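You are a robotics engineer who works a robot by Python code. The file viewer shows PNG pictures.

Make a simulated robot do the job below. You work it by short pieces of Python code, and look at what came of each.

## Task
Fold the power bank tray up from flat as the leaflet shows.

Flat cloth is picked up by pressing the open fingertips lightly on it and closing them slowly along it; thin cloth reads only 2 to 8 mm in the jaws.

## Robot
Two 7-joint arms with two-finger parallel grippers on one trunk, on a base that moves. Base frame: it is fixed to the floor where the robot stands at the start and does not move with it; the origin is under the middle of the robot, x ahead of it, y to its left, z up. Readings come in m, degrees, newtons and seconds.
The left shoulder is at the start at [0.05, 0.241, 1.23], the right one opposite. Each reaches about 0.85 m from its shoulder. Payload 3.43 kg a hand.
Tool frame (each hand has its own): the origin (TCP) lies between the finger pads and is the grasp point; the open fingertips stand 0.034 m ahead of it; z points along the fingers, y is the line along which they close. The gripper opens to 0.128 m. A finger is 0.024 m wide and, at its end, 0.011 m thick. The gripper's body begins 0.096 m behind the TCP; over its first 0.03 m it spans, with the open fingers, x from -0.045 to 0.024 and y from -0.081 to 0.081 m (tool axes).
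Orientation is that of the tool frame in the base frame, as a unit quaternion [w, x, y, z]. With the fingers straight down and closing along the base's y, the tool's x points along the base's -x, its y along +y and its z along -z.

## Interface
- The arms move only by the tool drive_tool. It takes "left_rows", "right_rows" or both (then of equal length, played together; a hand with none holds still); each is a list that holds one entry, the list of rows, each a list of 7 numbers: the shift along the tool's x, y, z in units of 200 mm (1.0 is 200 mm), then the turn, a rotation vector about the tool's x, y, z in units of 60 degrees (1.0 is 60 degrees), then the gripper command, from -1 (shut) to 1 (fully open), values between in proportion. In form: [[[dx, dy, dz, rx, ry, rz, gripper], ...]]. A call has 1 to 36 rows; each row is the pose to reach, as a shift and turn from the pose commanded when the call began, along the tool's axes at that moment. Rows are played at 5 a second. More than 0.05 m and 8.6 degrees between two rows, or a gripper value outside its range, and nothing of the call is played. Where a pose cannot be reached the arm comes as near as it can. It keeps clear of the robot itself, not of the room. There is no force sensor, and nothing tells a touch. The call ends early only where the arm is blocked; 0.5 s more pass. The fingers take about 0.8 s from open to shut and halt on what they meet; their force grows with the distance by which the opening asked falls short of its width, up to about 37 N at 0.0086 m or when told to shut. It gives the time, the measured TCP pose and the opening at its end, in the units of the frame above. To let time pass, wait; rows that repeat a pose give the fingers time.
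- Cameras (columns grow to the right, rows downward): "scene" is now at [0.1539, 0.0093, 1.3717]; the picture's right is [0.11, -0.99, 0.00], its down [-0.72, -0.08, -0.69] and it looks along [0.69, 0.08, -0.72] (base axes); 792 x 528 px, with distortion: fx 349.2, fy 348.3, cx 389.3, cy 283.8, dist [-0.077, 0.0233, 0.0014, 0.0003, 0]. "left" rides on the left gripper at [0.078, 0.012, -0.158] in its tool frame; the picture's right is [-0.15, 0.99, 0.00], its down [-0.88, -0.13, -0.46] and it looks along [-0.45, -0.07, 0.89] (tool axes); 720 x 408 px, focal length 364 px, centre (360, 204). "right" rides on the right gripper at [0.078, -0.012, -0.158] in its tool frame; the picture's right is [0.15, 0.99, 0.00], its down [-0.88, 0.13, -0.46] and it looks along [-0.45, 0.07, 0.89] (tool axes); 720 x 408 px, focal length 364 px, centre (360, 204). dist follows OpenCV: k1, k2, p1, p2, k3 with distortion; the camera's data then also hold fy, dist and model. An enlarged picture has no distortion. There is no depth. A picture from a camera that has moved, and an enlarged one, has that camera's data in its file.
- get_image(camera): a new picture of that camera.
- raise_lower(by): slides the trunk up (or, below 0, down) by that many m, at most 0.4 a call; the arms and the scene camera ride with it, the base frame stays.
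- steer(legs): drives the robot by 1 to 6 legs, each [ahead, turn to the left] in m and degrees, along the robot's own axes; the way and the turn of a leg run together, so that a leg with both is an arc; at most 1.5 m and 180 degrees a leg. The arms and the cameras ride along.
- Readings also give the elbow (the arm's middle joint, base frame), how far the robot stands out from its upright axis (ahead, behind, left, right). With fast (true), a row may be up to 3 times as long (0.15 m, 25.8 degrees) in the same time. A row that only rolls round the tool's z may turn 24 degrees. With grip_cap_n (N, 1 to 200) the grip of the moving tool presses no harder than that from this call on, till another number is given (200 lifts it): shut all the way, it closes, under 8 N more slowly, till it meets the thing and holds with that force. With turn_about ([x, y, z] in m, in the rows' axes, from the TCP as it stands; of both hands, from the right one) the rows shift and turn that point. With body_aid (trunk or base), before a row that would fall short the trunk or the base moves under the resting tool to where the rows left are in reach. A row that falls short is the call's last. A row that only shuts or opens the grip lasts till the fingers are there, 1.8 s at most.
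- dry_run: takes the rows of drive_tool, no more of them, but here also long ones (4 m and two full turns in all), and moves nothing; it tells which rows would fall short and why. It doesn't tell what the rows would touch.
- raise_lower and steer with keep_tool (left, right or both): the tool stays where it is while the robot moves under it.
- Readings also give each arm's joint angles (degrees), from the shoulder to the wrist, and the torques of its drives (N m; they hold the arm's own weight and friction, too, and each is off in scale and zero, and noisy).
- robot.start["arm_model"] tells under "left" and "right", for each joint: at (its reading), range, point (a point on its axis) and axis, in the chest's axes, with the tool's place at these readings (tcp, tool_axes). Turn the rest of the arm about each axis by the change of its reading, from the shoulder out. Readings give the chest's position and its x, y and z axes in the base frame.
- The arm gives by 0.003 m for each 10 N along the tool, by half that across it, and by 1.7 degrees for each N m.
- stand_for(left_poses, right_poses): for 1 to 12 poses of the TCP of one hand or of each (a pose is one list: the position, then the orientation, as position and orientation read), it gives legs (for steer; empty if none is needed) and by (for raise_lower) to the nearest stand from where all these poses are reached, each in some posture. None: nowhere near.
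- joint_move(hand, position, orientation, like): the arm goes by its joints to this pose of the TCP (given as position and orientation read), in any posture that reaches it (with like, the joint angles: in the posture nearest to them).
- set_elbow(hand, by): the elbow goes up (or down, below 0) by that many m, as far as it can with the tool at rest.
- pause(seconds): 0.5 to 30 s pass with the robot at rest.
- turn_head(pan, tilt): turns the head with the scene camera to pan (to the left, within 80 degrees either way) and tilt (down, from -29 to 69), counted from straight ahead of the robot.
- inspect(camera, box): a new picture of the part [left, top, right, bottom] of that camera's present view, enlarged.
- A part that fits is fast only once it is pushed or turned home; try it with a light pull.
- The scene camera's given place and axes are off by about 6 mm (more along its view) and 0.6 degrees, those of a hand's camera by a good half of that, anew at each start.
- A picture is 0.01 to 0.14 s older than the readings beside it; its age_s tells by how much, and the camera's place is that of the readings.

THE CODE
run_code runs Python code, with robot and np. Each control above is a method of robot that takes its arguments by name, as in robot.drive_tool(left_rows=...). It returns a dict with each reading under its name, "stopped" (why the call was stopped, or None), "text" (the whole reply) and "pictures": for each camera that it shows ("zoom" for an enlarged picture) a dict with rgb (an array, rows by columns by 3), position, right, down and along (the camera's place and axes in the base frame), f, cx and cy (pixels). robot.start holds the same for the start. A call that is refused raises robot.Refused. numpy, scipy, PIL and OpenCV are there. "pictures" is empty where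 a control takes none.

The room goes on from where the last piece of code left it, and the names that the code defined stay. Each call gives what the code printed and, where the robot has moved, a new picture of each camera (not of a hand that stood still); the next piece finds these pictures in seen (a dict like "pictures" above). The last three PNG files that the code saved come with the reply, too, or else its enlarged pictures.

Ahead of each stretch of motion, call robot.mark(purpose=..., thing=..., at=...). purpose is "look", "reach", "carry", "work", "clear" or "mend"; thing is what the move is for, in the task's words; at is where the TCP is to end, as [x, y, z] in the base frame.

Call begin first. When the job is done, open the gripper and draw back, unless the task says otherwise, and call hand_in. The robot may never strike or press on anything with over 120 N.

Request:
begin()

```text
The code runs in /workdir/runs/start0.
t: 0.0
left_position: [0.4781, 0.2343, 1.0925]
left_orientation: [0.0, -0.001, 1.0, 0.0]
left_finger_gap: 0.128
left_joint angles: [100.6, 45.8, -86.7, 95.4, -81.5, 100.1, -129.4]
left_joint torques: [18.72, -0.74, 9.5, -0.91, -0.02, 0.0, 0.0]
left_elbow: [0.2745, 0.4485, 1.2752]
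right_position: [0.4815, -0.1876, 1.2205]
right_orientation: [0.0, 0.001, 1.0, 0.0]
right_finger_gap: 0.1278
right_joint angles: [144.7, 23.2, -135.1, 80.4, 140.5, -86.8, 35.1]
right_joint torques: [12.47, -1.46, 3.82, -3.88, 0.08, -0.03, -0.04]
right_elbow: [0.2311, -0.3506, 1.4588]
trunk travel left (down, up): [-0.401, 0.0]
robot x, y, heading: [0.0011, 0.0017, 0.2]
stands out: [0.53, 0.28, 0.513, 0.424]
chest position: [0.0001, -0.0003, 1.2303]
chest axes: [[1.0, 0.0, 0.0], [0.0, 1.0, 0.0], [0.0, 0.0, 1.0]]
head pan, tilt: [6.3, 46.2]
at 0 s; pictures: scene, right, left
```

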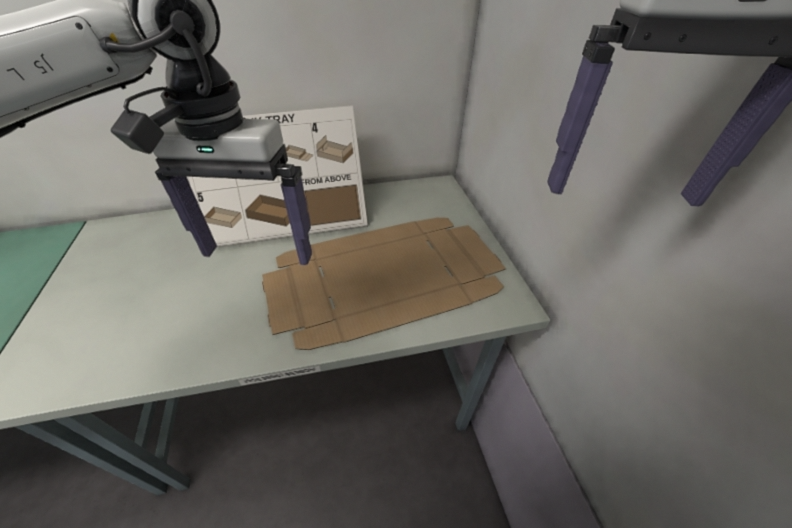

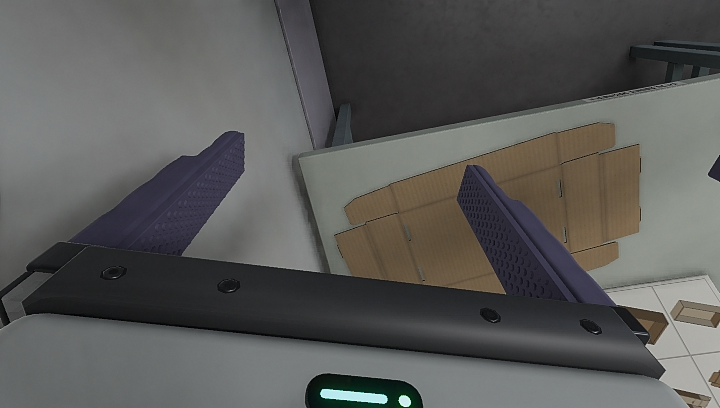

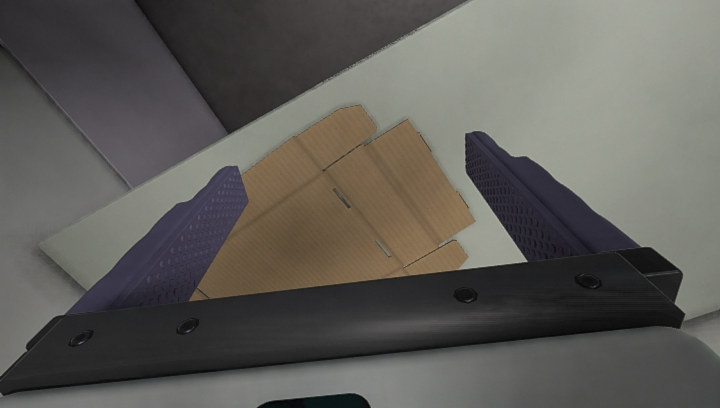

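```python
import json
print({k:(v if k not in('pictures','text') else None) for k,v in robot.start.items()})
for c,p in robot.start['pictures'].items():
    print(c,{k:v for k,v in p.items() if k!='rgb'})
r=robot.inspect(camera='scene',box=[180,90,390,260])
r=robot.inspect(camera='scene',box=[245,195,525,365])
r=robot.inspect(camera='right',box=[580,260,720,408])
```

```text
{'stopped': None, 'text': None, 't': 0.0, 'left_position': [0.4781, 0.2343, 1.0925], 'left_orientation': [0.0, -0.001, 1.0, 0.0], 'left_finger_gap': 0.128, 'left_joint angles': [100.6, 45.8, -86.7, 95.4, -81.5, 100.1, -129.4], 'left_joint torques': [18.72, -0.74, 9.5, -0.91, -0.02, 0.0, 0.0], 'left_elbow': [0.2745, 0.4485, 1.2752], 'right_position': [0.4815, -0.1876, 1.2205], 'right_orientation': [0.0, 0.001, 1.0, 0.0], 'right_finger_gap': 0.1278, 'right_joint angles': [144.7, 23.2, -135.1, 80.4, 140.5, -86.8, 35.1], 'right_joint torques': [12.47, -1.46, 3.82, -3.88, 0.08, -0.03, -0.04], 'right_elbow': [0.2311, -0.3506, 1.4588], 'trunk travel left (down, up)': [-0.401, 0.0], 'robot x, y, heading': [0.0011, 0.0017, 0.2], 'stands out': [0.53, 0.28, 0.513, 0.424], 'chest position': [0.0001, -0.0003, 1.2303], 'chest axes': [[1.0, 0.0, 0.0], [0.0, 1.0, 0.0], [0.0, 0.0, 1.0]], 'head pan, tilt': [6.3, 46.2], 'pictures': None, 'arm_model': {'left': {'at': [100.65, 45.77, -86.74, 95.41, -81.46, 100.07, -129.36], 'range': [[-66.0, 170.0], [-23.0, 147.0], [-147.0, 147.0], [2.0, 144.0], [-164.0, 164.0], [-115.0, 115.0], [-172.0, 172.0]], 'point': [[0.05, 0.1767, 0.0], [0.05, 0.2411, 0.0], [0.1138, 0.3078, 0.012], [0.2764, 0.4493, 0.0437], [0.3513, 0.3892, 0.0635], [0.4788, 0.234, 0.0992], [0.4788, 0.234, 0.0442]], 'axis': [[0.0, -1.0, 0.0], [-0.1848, 0.0, 0.9828], [-0.6856, -0.7165, -0.1289], [0.2246, -0.0397,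 -0.9737], [-0.6247, 0.7609, -0.1751], [0.7729, 0.6345, -0.0001], [-0.0001, 0.0003, 1.0]], 'slides': [False, False, False, False, False, False, False], 'tcp': [0.4788, 0.2339, -0.1368], 'tool_axes': [[-1.0, -0.0005, -0.0001], [-0.0005, 1.0, -0.0003], [0.0001, -0.0003, -1.0]]}, 'right': {'at': [144.68, 23.17, -135.14, 80.39, 140.48, -86.82, 35.07], 'range': [[-66.0, 170.0], [-23.0, 147.0], [-147.0, 147.0], [2.0, 144.0], [-164.0, 164.0], [-115.0, 115.0], [-172.0, 172.0]], 'point': [[0.05, -0.1768, 0.0], [0.05, -0.2412, 0.0], [0.0994, -0.2777, 0.0698], [0.2295, -0.3502, 0.2289], [0.316, -0.305, 0.239], [0.4827, -0.188, 0.2277], [0.4827, -0.188, 0.1727]], 'axis': [[0.0, -1.0, 0.0], [0.816, 0.0, -0.5781], [0.5315, -0.3935, 0.7501], [-0.4144, 0.6516, 0.6354], [0.8172, 0.5737, -0.0554], [0.5746, -0.8185, 0.0], [0.0, 0.0, -1.0]], 'slides': [False, False, False, False, False, False, False], 'tcp': [0.4827, -0.188, -0.0083], 'tool_axes': [[-1.0, 0.0, 0.0], [0.0, 1.0, 0.0], [0.0, 0.0, -1.0]]}}}
scene {'position': array([0.1539, 0.0093, 1.3717]), 'right': array([ 0.1104, -0.9939,  0.    ]), 'down': array([-0.7174, -0.0797, -0.6921]), 'along': array([ 0.6879,  0.0764, -0.7218]), 'f': 349.2, 'cx': 389.3, 'cy': 283.8, 'fy': 348.3, 'dist': array([-0.077 ,  0.0233,  0.0014,  0.0003,  0.    ]), 'model': 'radial', 'age_s': 0.024}
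right {'position': array([ 0.4062, -0.2006,  1.3792]), 'right': array([-1.466e-01,  9.892e-01,  9.000e-04]), 'down': array([0.8799, 0.13  , 0.4569]), 'along': array([ 0.4519,  0.0678, -0.8895]), 'f': 363.7, 'cx': 360.0, 'cy': 204.0, 'age_s': 0.033}
left {'position': array([0.4037, 0.244 , 1.2517]), 'right': array([ 0.1486,  0.9889, -0.0018]), 'down': array([ 0.8803, -0.1314,  0.456 ]), 'along': array([ 0.4507, -0.0694, -0.89  ]), 'f': 363.7, 'cx': 360.0, 'cy': 204.0, 'age_s': 0.041}
at 0 s; pictures: 002_zoom.png, 003_zoom.png, 004_zoom.png
```

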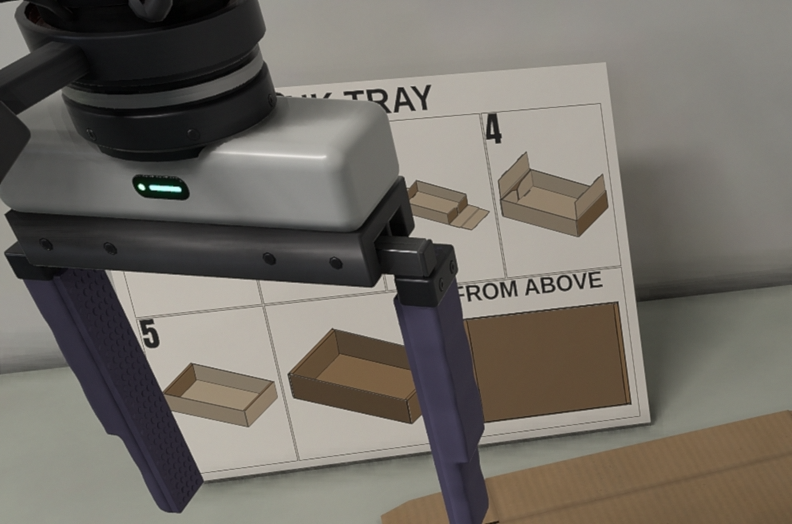

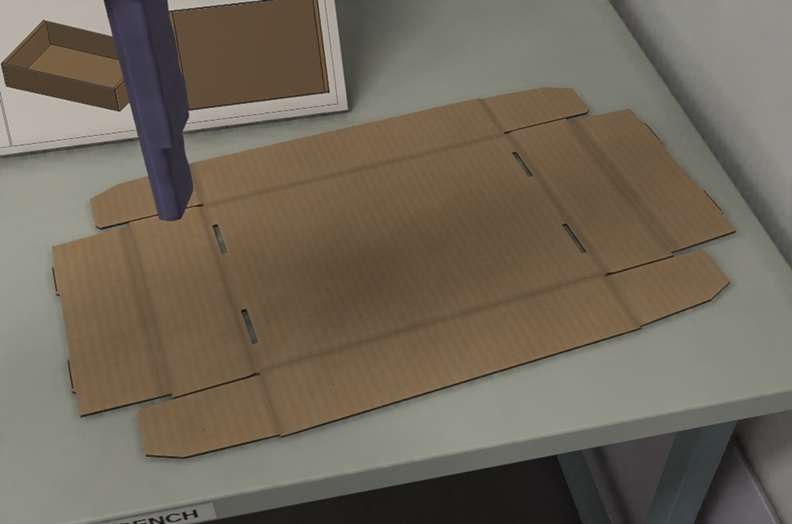

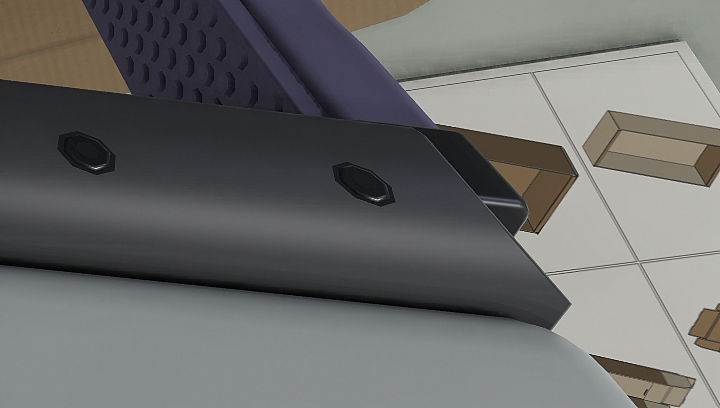

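```python
import cv2
from PIL import Image
from scipy.spatial.transform import Rotation as R
def ray(p,u,v):
    if 'dist' in p and p['dist'] is not None and np.any(p['dist']):
        K=np.array([[p['f'],0,p['cx']],[0,p.get('fy',p['f']),p['cy']],[0,0,1]])
        x,y=cv2.undistortPoints(np.array([[[u,v]]],float),K,np.array(p['dist']))[0,0]
    else:
        x=(u-p['cx'])/p['f'];y=(v-p['cy'])/p.get('fy',p['f'])
    d=np.array(p['along'])+x*np.array(p['right'])+y*np.array(p['down'])
    return np.array(p['position']),d/np.linalg.norm(d)
def onz(p,u,v,z):
    o,d=ray(p,u,v);return o+d*(z-o[2])/d[2]
def proj(p,X):
    d=np.array(X)-p['position'];c=np.array([d@p['right'],d@p['down'],d@p['along']])
    x,y=c[0]/c[2],c[1]/c[2]
    if 'dist' in p and p['dist'] is not None and np.any(p['dist']):
        k1,k2,p1,p2,k3=p['dist'];r2=x*x+y*y;k=1+k1*r2+k2*r2*r2+k3*r2**3
        x,y=x*k+2*p1*x*y+p2*(r2+2*x*x),y*k+p1*(r2+2*y*y)+2*p2*x*y
    return np.array([p['cx']+p['f']*x,p['cy']+p.get('fy',p['f'])*y])
def tri(obs):
    A=np.zeros((3,3));b=np.zeros(3)
    rs=[ray(*o) for o in obs]
    for o,d in rs:
        M=np.eye(3)-np.outer(d,d);A+=M;b+=M@o
    X=np.linalg.solve(A,b)
    return X,[round(float(np.linalg.norm(np.cross(X-o,d))),4) for o,d in rs]
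def zoom(c,box):
    r=robot.inspect(camera=c,box=box);return r['pictures']['zoom']
zS=zoom('scene',[245,195,525,365])
zL=zoom('left',[230,90,530,290])
zR=zoom('right',[320,100,660,300])
for z in (zS,zL,zR): print({k:v for k,v in z.items() if k!='rgb'},z['rgb'].shape)
```

```text
{'position': array([0.1539, 0.0093, 1.3717]), 'right': array([ 0.1104, -0.9939,  0.    ]), 'down': array([-0.7174, -0.0797, -0.6921]), 'along': array([ 0.6879,  0.0764, -0.7218]), 'f': 970.6, 'cx': 408.5, 'cy': 273.3, 'age_s': 0.024} (524, 792, 3)
{'position': array([0.4037, 0.244 , 1.2517]), 'right': array([ 0.1486,  0.9889, -0.0018]), 'down': array([ 0.8803, -0.1314,  0.456 ]), 'along': array([ 0.4507, -0.0694, -0.89  ]), 'f': 742.0, 'cx': 319.2, 'cy': 232.6, 'age_s': 0.041} (408, 720, 3)
{'position': array([ 0.4062, -0.2006,  1.3792]), 'right': array([-1.466e-01,  9.892e-01,  9.000e-04]), 'down': array([0.8799, 0.13  , 0.4569]), 'along': array([ 0.4519,  0.0678, -0.8895]), 'f': 742.0, 'cx': 94.8, 'cy': 212.2, 'age_s': 0.033} (408, 720, 3)
at 0 s; pictures: 005_zoom.png, 006_zoom.png, 007_zoom.png
```

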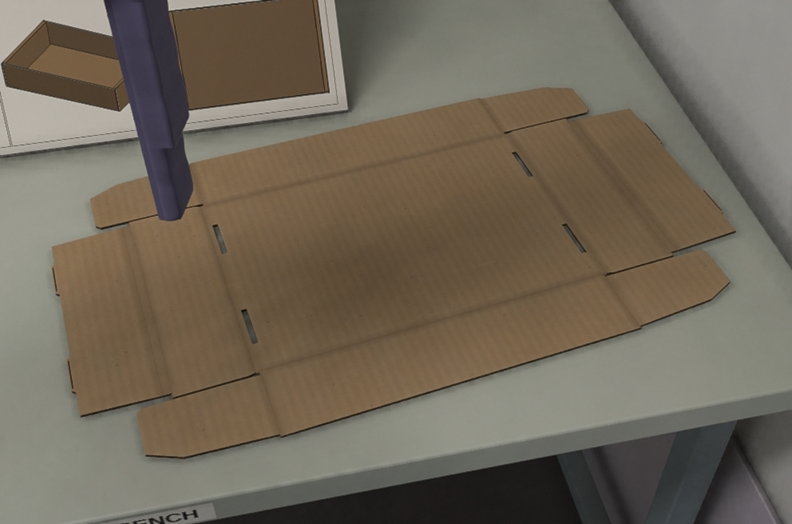

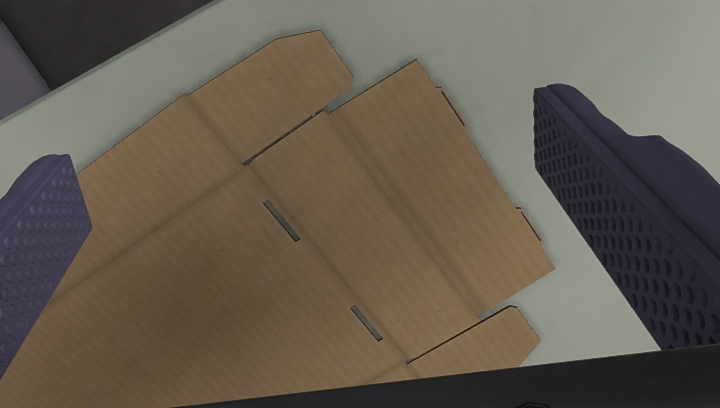

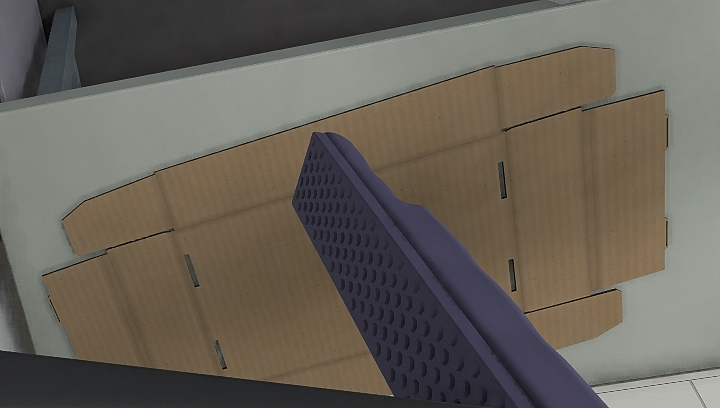

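```python
F={'nl_floor':[(zS,258,374),(zL,246,163),(zR,504,130)],
'fl_floor':[(zS,202,205),(zL,408,362)],
'nl_inner':[(zS,80,414),(zL,417,60),(zR,664,90)],
'fl_inner':[(zS,52,246),(zL,555,268),(zR,664,270)],
'nl_slot':[(zS,249.5,326),(zL,282,221),(zR,503,180)],
'fl_slot':[(zS,219.5,239),(zL,366,323),(zR,512.5,275)],
'nr_slot':[(zS,574,238),(zR,192,270)],
'fr_slot':[(zS,522,164),(zR,221,354)],
'nr_inner':[(zS,735,231),(zR,43,275)],
'nr_floor':[(zS,606,274),(zR,173,231)],
'nl_wall':[(zS,281,435),(zL,186,94),(zR,494,66)],
'nr_wall':[(zS,641,327),(zR,155,172)],
}
for k,o in F.items():
    X,e=tri(o);print(k,X.round(4),e)
    if len(o)==3: print('    LR',tri(o[1:])[0].round(4),tri(o[1:])[1])
```

```text
nl_floor [0.5753 0.1679 0.8045] [0.0039, 0.0027, 0.0023]
    LR [0.5751 0.169  0.7994] [0.0001, 0.0001]
fl_floor [0.7488 0.2564 0.8073] [0.0037, 0.0037]
nl_inner [0.5244 0.2832 0.8058] [0.0049, 0.0025, 0.0042]
    LR [0.5242 0.2857 0.7972] [0.0006, 0.0006]
fl_inner [0.6819 0.3635 0.8086] [0.0053, 0.0035, 0.0036]
    LR [0.6838 0.3679 0.7999] [0.0006, 0.0006]
nl_slot [0.6186 0.184  0.8063] [0.0039, 0.0024, 0.0027]
    LR [0.6187 0.1852 0.8013] [0.0006, 0.0006]
fl_slot [0.7077 0.2297 0.8073] [0.0044, 0.0026, 0.0031]
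    LR [0.7085 0.2315 0.8019] [0.0008, 0.0008]
nr_slot [ 0.7374 -0.0631  0.8162] [0.0008, 0.0008]
fr_slot [ 0.8221 -0.0178  0.8201] [0.0011, 0.0011]
nr_inner [ 0.7601 -0.1944  0.8176] [0.0003, 0.0003]
nr_floor [ 0.7012 -0.0878  0.8147] [0.0, 0.0]
nl_wall [0.5253 0.14   0.8033] [0.004, 0.0026, 0.0027]
    LR [0.5247 0.1405 0.7978] [0.0001, 0.0001]
nr_wall [ 0.6494 -0.113   0.8131] [0.0004, 0.0004]
at 0 s; pictures: none, as the robot has not moved
```

```python
def projN(p,X):
    d=np.array(X)-p['position'];c=np.stack([d@p['right'],d@p['down'],d@p['along']],-1)
    x,y=c[...,0]/c[...,2],c[...,1]/c[...,2]
    if 'dist' in p and p['dist'] is not None and np.any(p['dist']):
        k1,k2,p1,p2,k3=p['dist'];r2=x*x+y*y;k=1+k1*r2+k2*r2*r2+k3*r2**3
        x,y=x*k+2*p1*x*y+p2*(r2+2*x*x),y*k+p1*(r2+2*y*y)+2*p2*x*y
    return np.stack([p['cx']+p['f']*x,p['cy']+p.get('fy',p['f'])*y],-1)
for k,o in F.items():
    print(k,[onz(*a,0.800).round(4)[:2] for a in o])
a=onz(zR,504,130,.8);b=onz(zR,173,231,.8);print(np.linalg.norm(a-b),np.degrees(np.arctan2(*(a-b)[[1,0]])))
a=onz(zS,258,374,.8);b=onz(zS,606,274,.8);print(np.linalg.norm(a-b),np.degrees(np.arctan2(*(a-b)[[1,0]])))
def rect(p,c,ang,z,w=0.62,h=0.40,s=2000):
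    # picture: u axis = to right (toward -y), v axis = away
    ev=np.array([np.cos(np.radians(ang)),np.sin(np.radians(ang)),0]);eu=np.array([ev[1],-ev[0],0])
    U,V=np.meshgrid((np.arange(int(w*s))/s-w/2),(h/2-np.arange(int(h*s))/s))
    X=np.array([c[0],c[1],z])+U[...,None]*eu+V[...,None]*ev
    uv=projN(p,X).astype(np.float32)
    return cv2.remap(p['rgb'],uv[...,0],uv[...,1],cv2.INTER_CUBIC)
c0=[0.729,0.081];ang0=26.5
for n,z in (('S',zS),('L',zL),('R',zR)):
    Image.fromarray(rect(z,c0,ang0,0.8)).save(f'rect{n}.png')
```

```text
nl_floor [array([0.5835, 0.1694]), array([0.5749, 0.1691]), array([0.5748, 0.1686])]
fl_floor [array([0.7611, 0.2586]), array([0.7503, 0.2585])]
nl_inner [array([0.534 , 0.2883]), array([0.5241, 0.2855]), array([0.5231, 0.2832])]
fl_inner [array([0.6973, 0.3705]), array([0.6844, 0.368 ]), array([0.6832, 0.3674])]
nl_slot [array([0.6288, 0.1861]), array([0.62  , 0.1851]), array([0.6185, 0.1858])]
fl_slot [array([0.721 , 0.2329]), array([0.7108, 0.2315]), array([0.7085, 0.2324])]
nr_slot [array([ 0.7553, -0.0647]), array([ 0.7462, -0.0598])]
fr_slot [array([ 0.8479, -0.0181]), array([ 0.836 , -0.0122])]
nr_inner [array([ 0.7791, -0.201 ]), array([ 0.7715, -0.194 ])]
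nr_floor [array([ 0.7157, -0.0903]), array([ 0.7089, -0.0849])]
nl_wall [array([0.5322, 0.1416]), array([0.524, 0.141]), array([0.5243, 0.1392])]
nr_wall [array([ 0.6613, -0.1156]), array([ 0.6548, -0.1113])]
0.2867531981668835 117.86963890780915
0.2914756403718924 116.98142174831243
at 0 s; pictures: rectS.png, rectL.png, rectR.png
```

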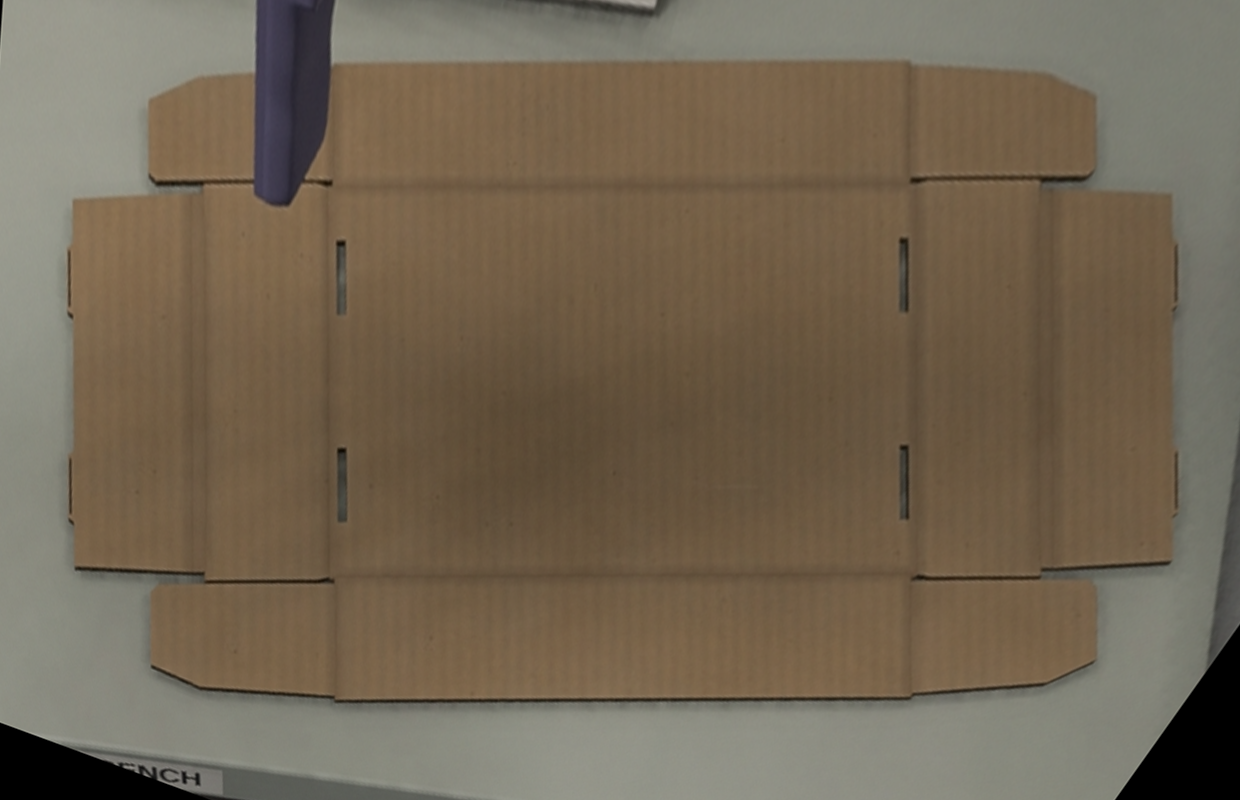

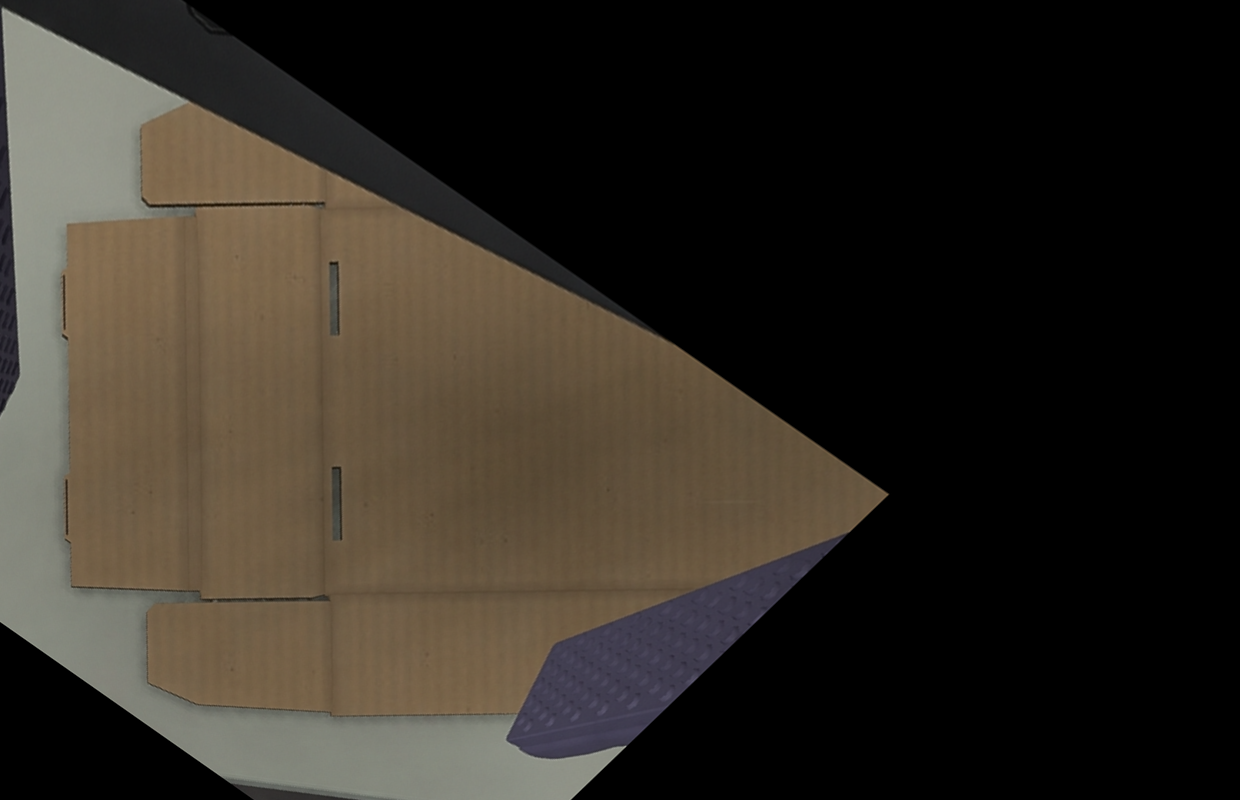

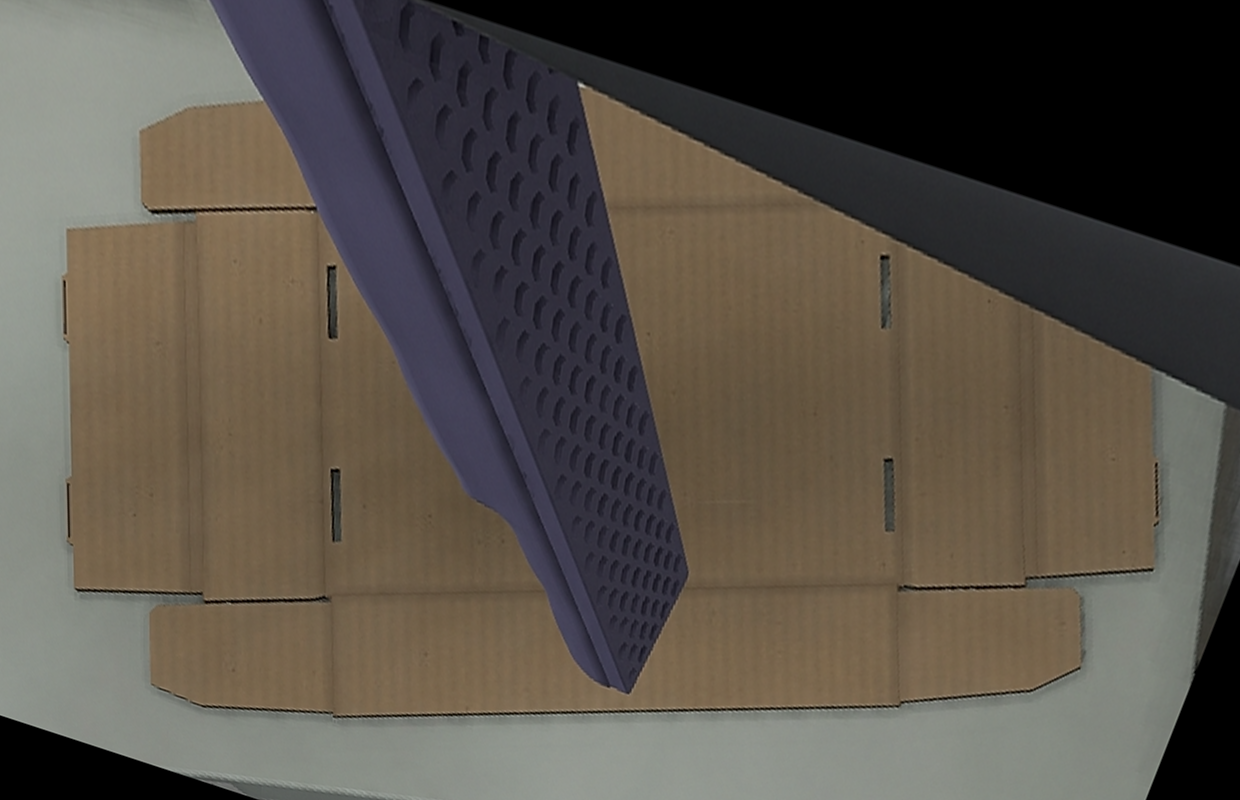

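```python
S0=robot.start['pictures']['scene'];L0=robot.start['pictures']['left'];R0=robot.start['pictures']['right']
for n,uv in {'near right corner':(550,321),'far right corner':(453,175),'near left':(0,421),'near mid':(280,367),'far left':(85,221),'leaflet br':(368,226),'leaflet bl':(215,246)}.items():
    print(n,onz(S0,*uv,0.8).round(3))
print('R corner',onz(R0,298,157,0.8),onz(R0,720,76,.8),onz(R0,330,270,.8))
print('L corner',onz(L0,40,245,0.8),onz(L0,470,0,.8))
z1=zoom('scene',[520,130,730,230])
z2=zoom('scene',[180,205,330,285])
z3=zoom('scene',[400,150,700,528])
```

```text
near right corner [ 0.629 -0.276  0.8  ]
far right corner [ 1.216 -0.083  0.8  ]
near left [0.299 0.703 0.8  ]
near mid [0.463 0.248 0.8  ]
far left [0.856 0.983 0.8  ]
leaflet br [0.908 0.151 0.8  ]
leaflet bl [0.785 0.534 0.8  ]
R corner [ 0.62793142 -0.2724148   0.8       ] [0.40461088 0.35198312 0.8       ] [ 0.85400563 -0.19356616  0.8       ]
L corner [ 0.62992004 -0.27099177  0.8       ] [0.40444149 0.36355028 0.8       ]
at 0 s; pictures: 008_zoom.png, 009_zoom.png, 010_zoom.png
```

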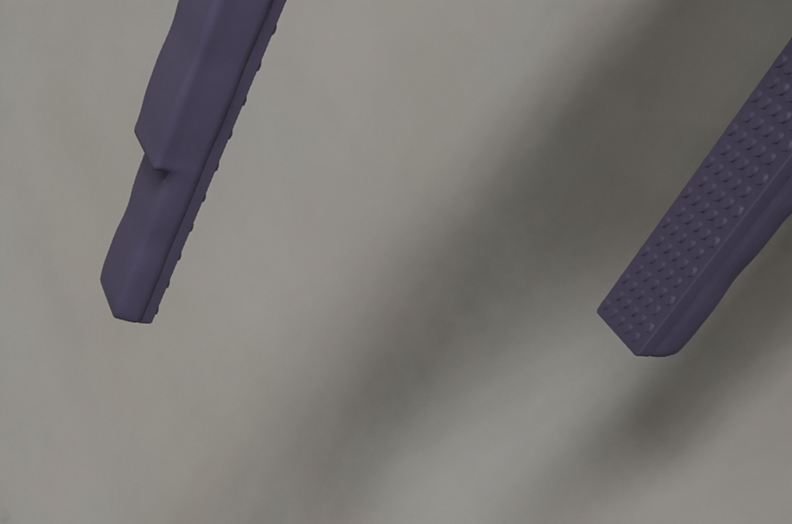

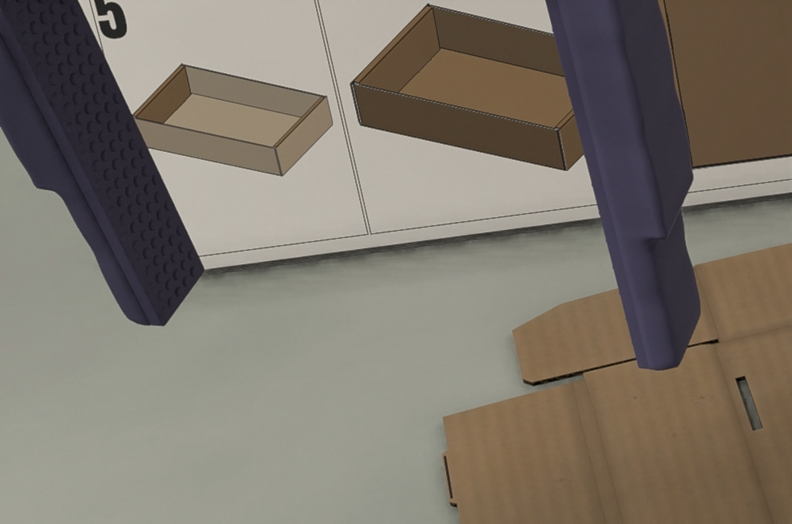

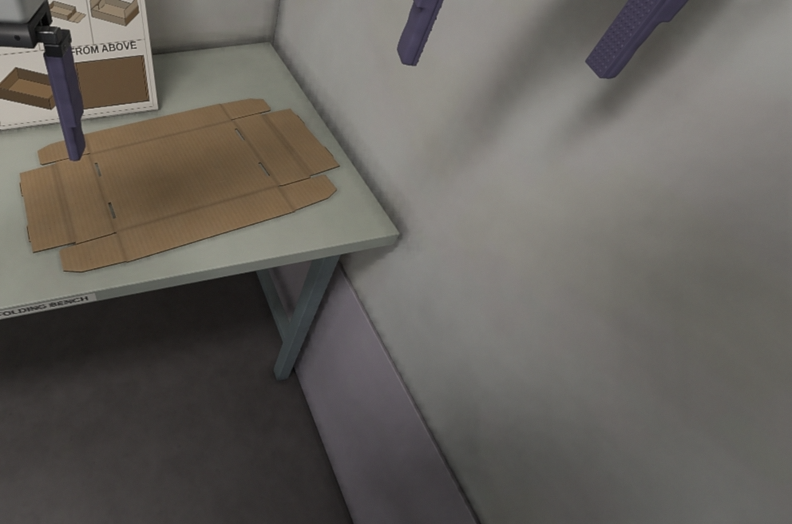

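```python
robot.mark(purpose='look',thing='bench and floor in front of the base',at=[0.4781,0.2343,1.0925])
r=robot.turn_head(pan=0,tilt=60)
print(r['text'])
```

```text
t: 1.2
left_position: [0.4781, 0.2343, 1.0925]
left_orientation: [0.0, -0.001, 1.0, 0.0]
left_finger_gap: 0.128
left_joint angles: [100.6, 45.8, -86.7, 95.4, -81.5, 100.1, -129.4]
left_joint torques: [18.6, -0.31, 9.59, -0.49, -0.09, -0.05, -0.03]
left_elbow: [0.2745, 0.4485, 1.2752]
right_position: [0.4815, -0.1876, 1.2205]
right_orientation: [0.0, 0.001, 1.0, 0.0]
right_finger_gap: 0.1278
right_joint angles: [144.7, 23.2, -135.1, 80.4, 140.5, -86.8, 35.1]
right_joint torques: [12.67, -1.92, 4.09, -4.07, 0.1, -0.07, -0.03]
right_elbow: [0.2311, -0.3506, 1.4588]
trunk travel left (down, up): [-0.401, 0.0]
robot x, y, heading: [0.0011, 0.0017, 0.2]
stands out: [0.53, 0.28, 0.513, 0.424]
chest position: [0.0001, -0.0003, 1.2303]
chest axes: [[1.0, 0.0, 0.0], [0.0, 1.0, 0.0], [0.0, 0.0, 1.0]]
head pan, tilt: [0.1, 60.0]
at 1 s; pictures: scene
```

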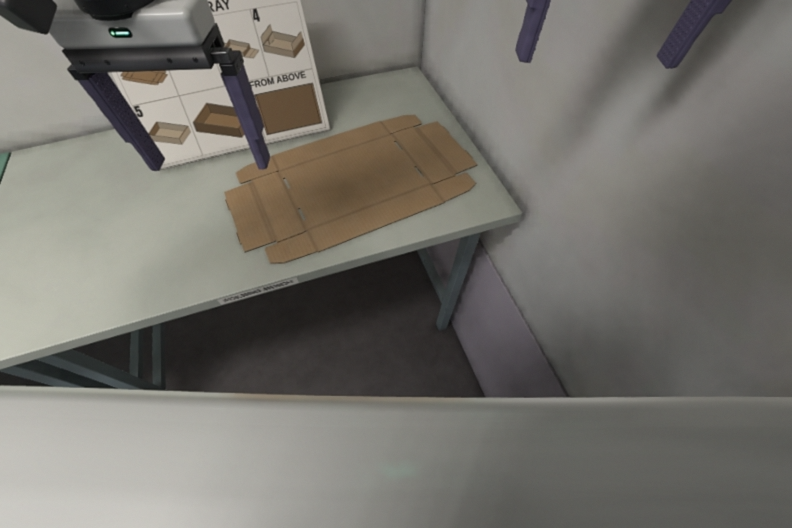

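```python
S1=seen['scene'];print({k:v for k,v in S1.items() if k!='rgb'})
T0=np.array([0.628,-0.272]);ta=np.radians(19.6);eA=np.array([np.cos(ta),np.sin(ta)]);eB=np.array([-np.sin(ta),np.cos(ta)])
def toT(X): d=np.array(X)[:2]-T0;return np.array([d@eA,d@eB])
def fromT(a,b): return T0+a*eA+b*eB
print('leg feet',toT(onz(S0,183,488,0)),toT(onz(S0,160,493,0)),toT(onz(S0,461,429,0)))
print('leaflet',toT(onz(S1,329,130,.8)),toT(onz(S1,163,168,.8)))
# leaflet top right: same b as bottom right
o,d=ray(S0,352,106);b0=toT(onz(S0,368,226,.8))[1]
t=(b0-toT(o)[1])/(d[:2]@eB);X=o+t*d;print('top',toT(X),X[2])
print('blank centre',toT([0.686,0.085]))
zz=zoom('scene',[100,0,340,175])
```

```text
{'position': array([1.3970e-01, 1.0000e-04, 1.3531e+00]), 'right': array([ 0.001, -1.   ,  0.   ]), 'down': array([-0.8658, -0.0009, -0.5004]), 'along': array([ 5.004e-01,  5.000e-04, -8.658e-01]), 'f': 349.2, 'cx': 389.3, 'cy': 283.8, 'fy': 348.3, 'dist': array([-0.077 ,  0.0233,  0.0014,  0.0003,  0.    ]), 'model': 'radial', 'age_s': 0.046}
leg feet [0.10949718 1.07556072] [0.10935136 1.15536226] [0.09243459 0.02980103]
leaflet [0.4062814  0.30623683] [0.41371454 0.71346616]
top [0.56456266 0.30453492] 1.0615773418897192
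blank centre [0.17439554 0.31685832]
at 1 s; pictures: 013_zoom.png
```

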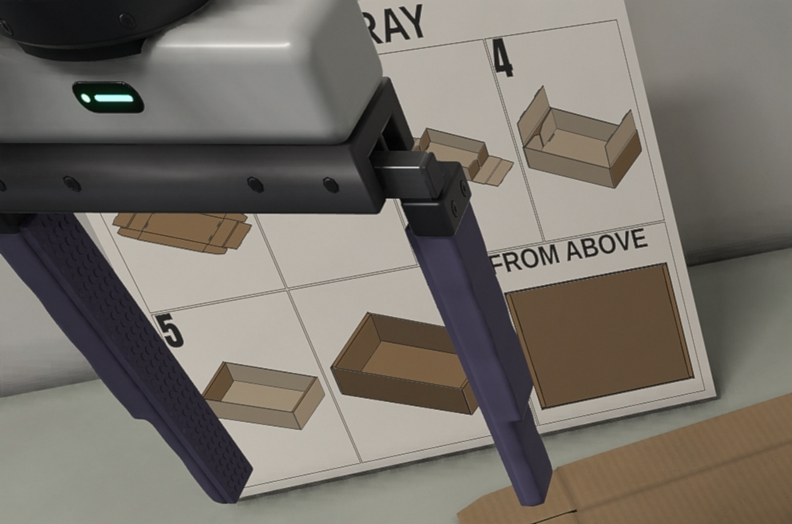

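```python
from scipy.optimize import least_squares
tgt=fromT(-0.30,0.62)
def sim(legs):
    x=y=h=0
    for L,t in legs:
        t=np.radians(t)
        c=L if abs(t)<1e-9 else 2*L/t*np.sin(t/2)
        x+=c*np.cos(h+t/2);y+=c*np.sin(h+t/2);h+=t
    return x,y,np.degrees(h)
def mk(p): return [[0.03,p[0]],[p[1],0],[0.04,19.6-p[0]]]
s=least_squares(lambda p:np.array(sim(mk(p))[:2])-tgt,[60,0.2])
legs=[[round(float(a),3),round(float(b),1)] for a,b in mk(s.x)];print(tgt,legs,sim(legs))
robot.mark(purpose='reach',thing='power bank tray blank',at=[0.66,0.19,1.22])
r=robot.steer(legs=legs);print(r['text'])
```

```text
[0.13740279 0.21144015] [[0.03, 63.7], [0.19, 0.0], [0.04, -44.1]] (np.float64(0.13753061054133184), np.float64(0.21129232152606078), np.float64(19.6))
t: 7.6
left_position: [0.5264, 0.5734, 1.0926]
left_orientation: [0.0, -0.152, 0.988, 0.0]
left_finger_gap: 0.128
left_joint angles: [100.6, 45.7, -86.7, 95.4, -81.5, 100.1, -129.3]
left_joint torques: [17.99, -0.7, 9.89, 0.22, -0.01, -0.14, 0.01]
left_elbow: [0.268, 0.7171, 1.272]
right_position: [0.657, 0.1712, 1.221]
right_orientation: [0.0, -0.151, 0.988, 0.0]
right_finger_gap: 0.1278
right_joint angles: [144.6, 23.3, -134.9, 80.3, 140.3, -87.0, 35.2]
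right_joint torques: [12.27, -2.16, 4.42, -4.41, 0.06, -0.08, -0.01]
right_elbow: [0.4633, -0.0638, 1.4606]
trunk travel left (down, up): [-0.401, 0.0]
robot x, y, heading: [0.1384, 0.2089, 17.4]
stands out: [0.53, 0.28, 0.513, 0.425]
chest position: [0.1402, 0.2055, 1.2304]
chest axes: [[0.9536, 0.301, 0.0], [-0.301, 0.9536, -0.0003], [-0.0001, 0.0003, 1.0]]
head pan, tilt: [0.1, 60.0]
at 8 s; pictures: scene, right, left
```

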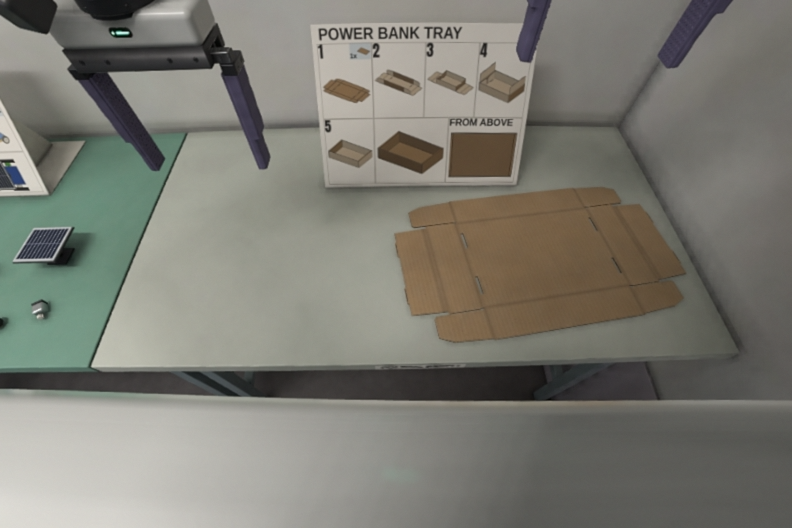

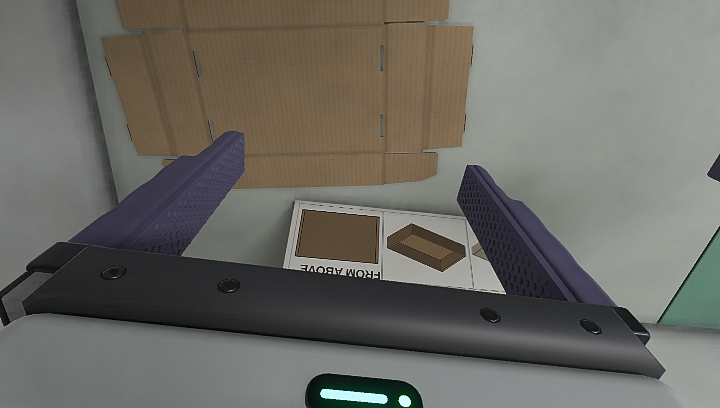

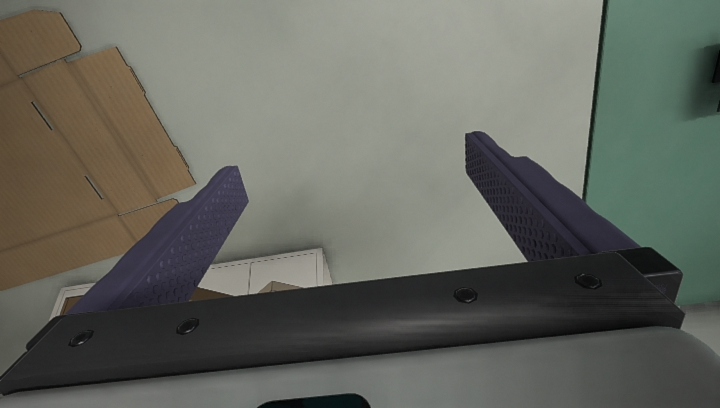

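```python
S2=seen['scene'];L2=seen['left'];R2=seen['right']
a=zoom('scene',[312,36,428,122])
b=zoom('scene',[420,36,536,122])
c=zoom('scene',[315,112,530,192])
```

```text
at 8 s; pictures: 016_zoom.png, 017_zoom.png, 018_zoom.png
```

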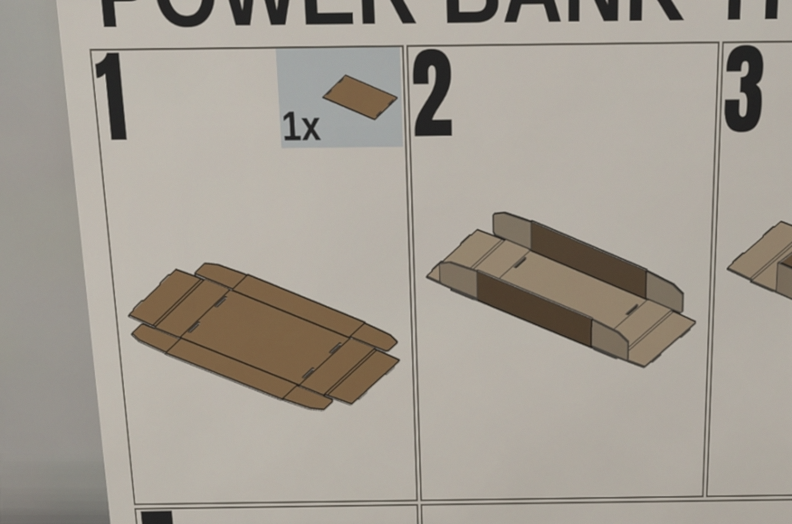

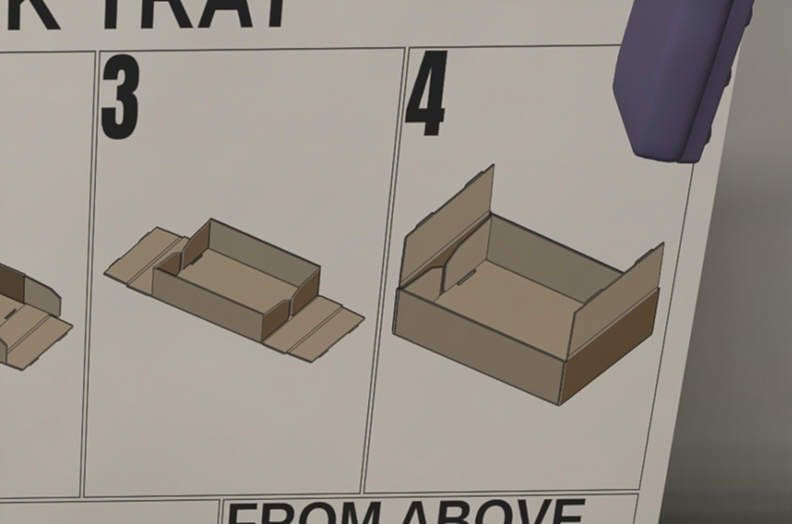

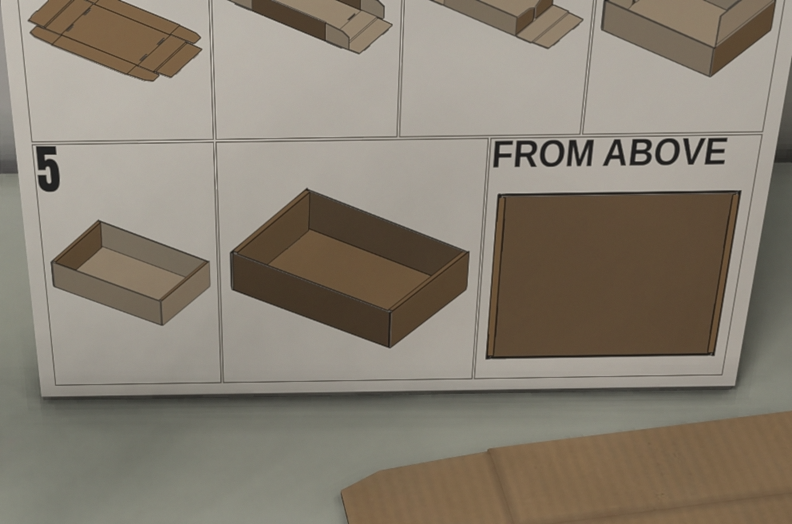

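```python
zS2=zoom('scene',[385,170,700,375])
zL2=zoom('left',[0,0,400,240])
zR2=zoom('right',[90,0,490,220])
```

```text
at 8 s; pictures: 019_zoom.png, 020_zoom.png, 021_zoom.png
```

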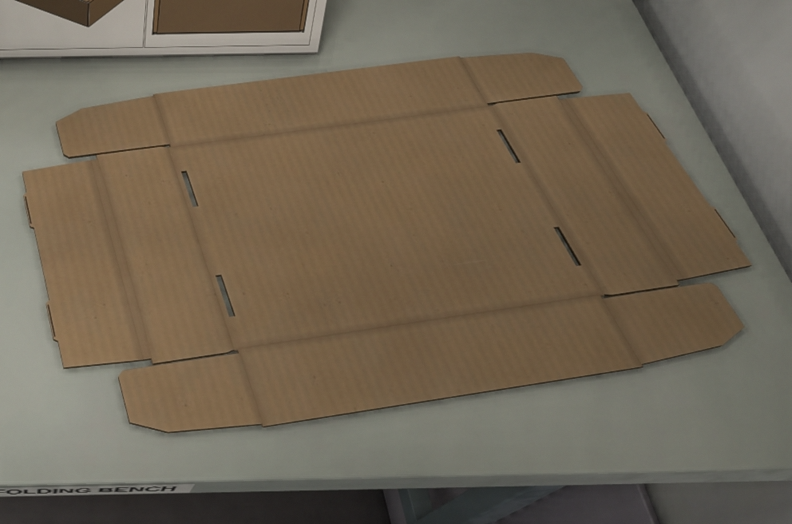

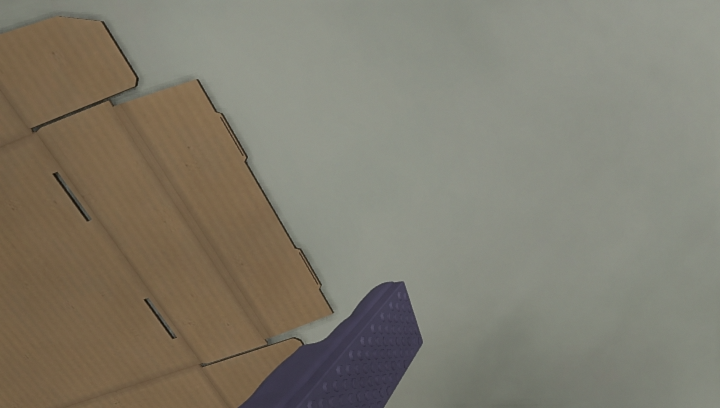

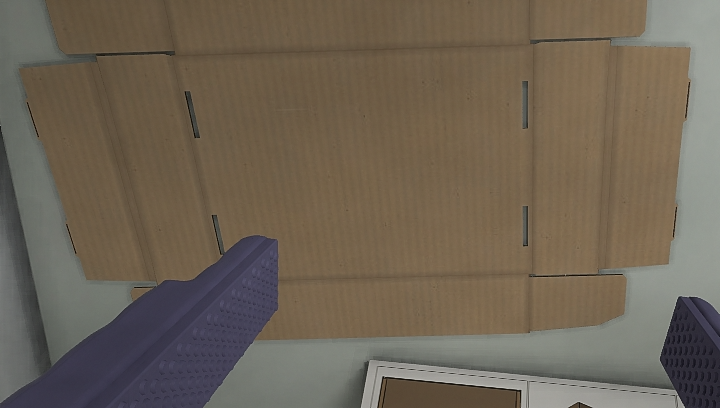

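```python
def Rq(q): return R.from_quat([q[1],q[2],q[3],q[0]])
def qR(Rm):
    x,y,z,w=Rm.as_quat();return [float(w),float(x),float(y),float(z)]
st2=r
zRf=zoom('right',[200,100,520,230]);zLf=zoom('left',[200,100,520,230])
zSl=zoom('scene',[120,105,290,190]);zSr=zoom('scene',[505,10,700,90])
def tips(st,h):
    P=np.array(st[h+'_position']);Q=Rq(st[h+'_orientation']);g=st[h+'_finger_gap']/2
    return [P+Q.apply([x,y,0.034]) for y in (-g,g) for x in (0.012,-0.012)]
def draw(z,pts,name,s=2,lines=()):
    im=cv2.resize(z['rgb'],None,fx=s,fy=s,interpolation=cv2.INTER_CUBIC)
    for X in pts:
        u,v=(proj(z,X)+0.5)*s-0.5;cv2.circle(im,(int(round(u)),int(round(v))),3,(255,0,0),-1)
    for ln in lines:
        uv=np.array([(proj(z,X)+0.5)*s-0.5 for X in ln]);cv2.polylines(im,[np.round(uv).astype(np.int32)],False,(0,255,0),1,cv2.LINE_AA)
    if name: Image.fromarray(im).save(name)
    return im
draw(zRf,tips(st2,'right'),'a.png');draw(zLf,tips(st2,'left'),'b.png')
Image.fromarray(np.vstack([draw(zSl,tips(st2,'left'),None,1),draw(zSr,tips(st2,'right'),None,1)])).save('c.png')
print(zSl['rgb'].shape,zSr['rgb'].shape)
```

```text
(524, 792, 3) (524, 792, 3)
at 8 s; pictures: a.png, b.png, c.png
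```

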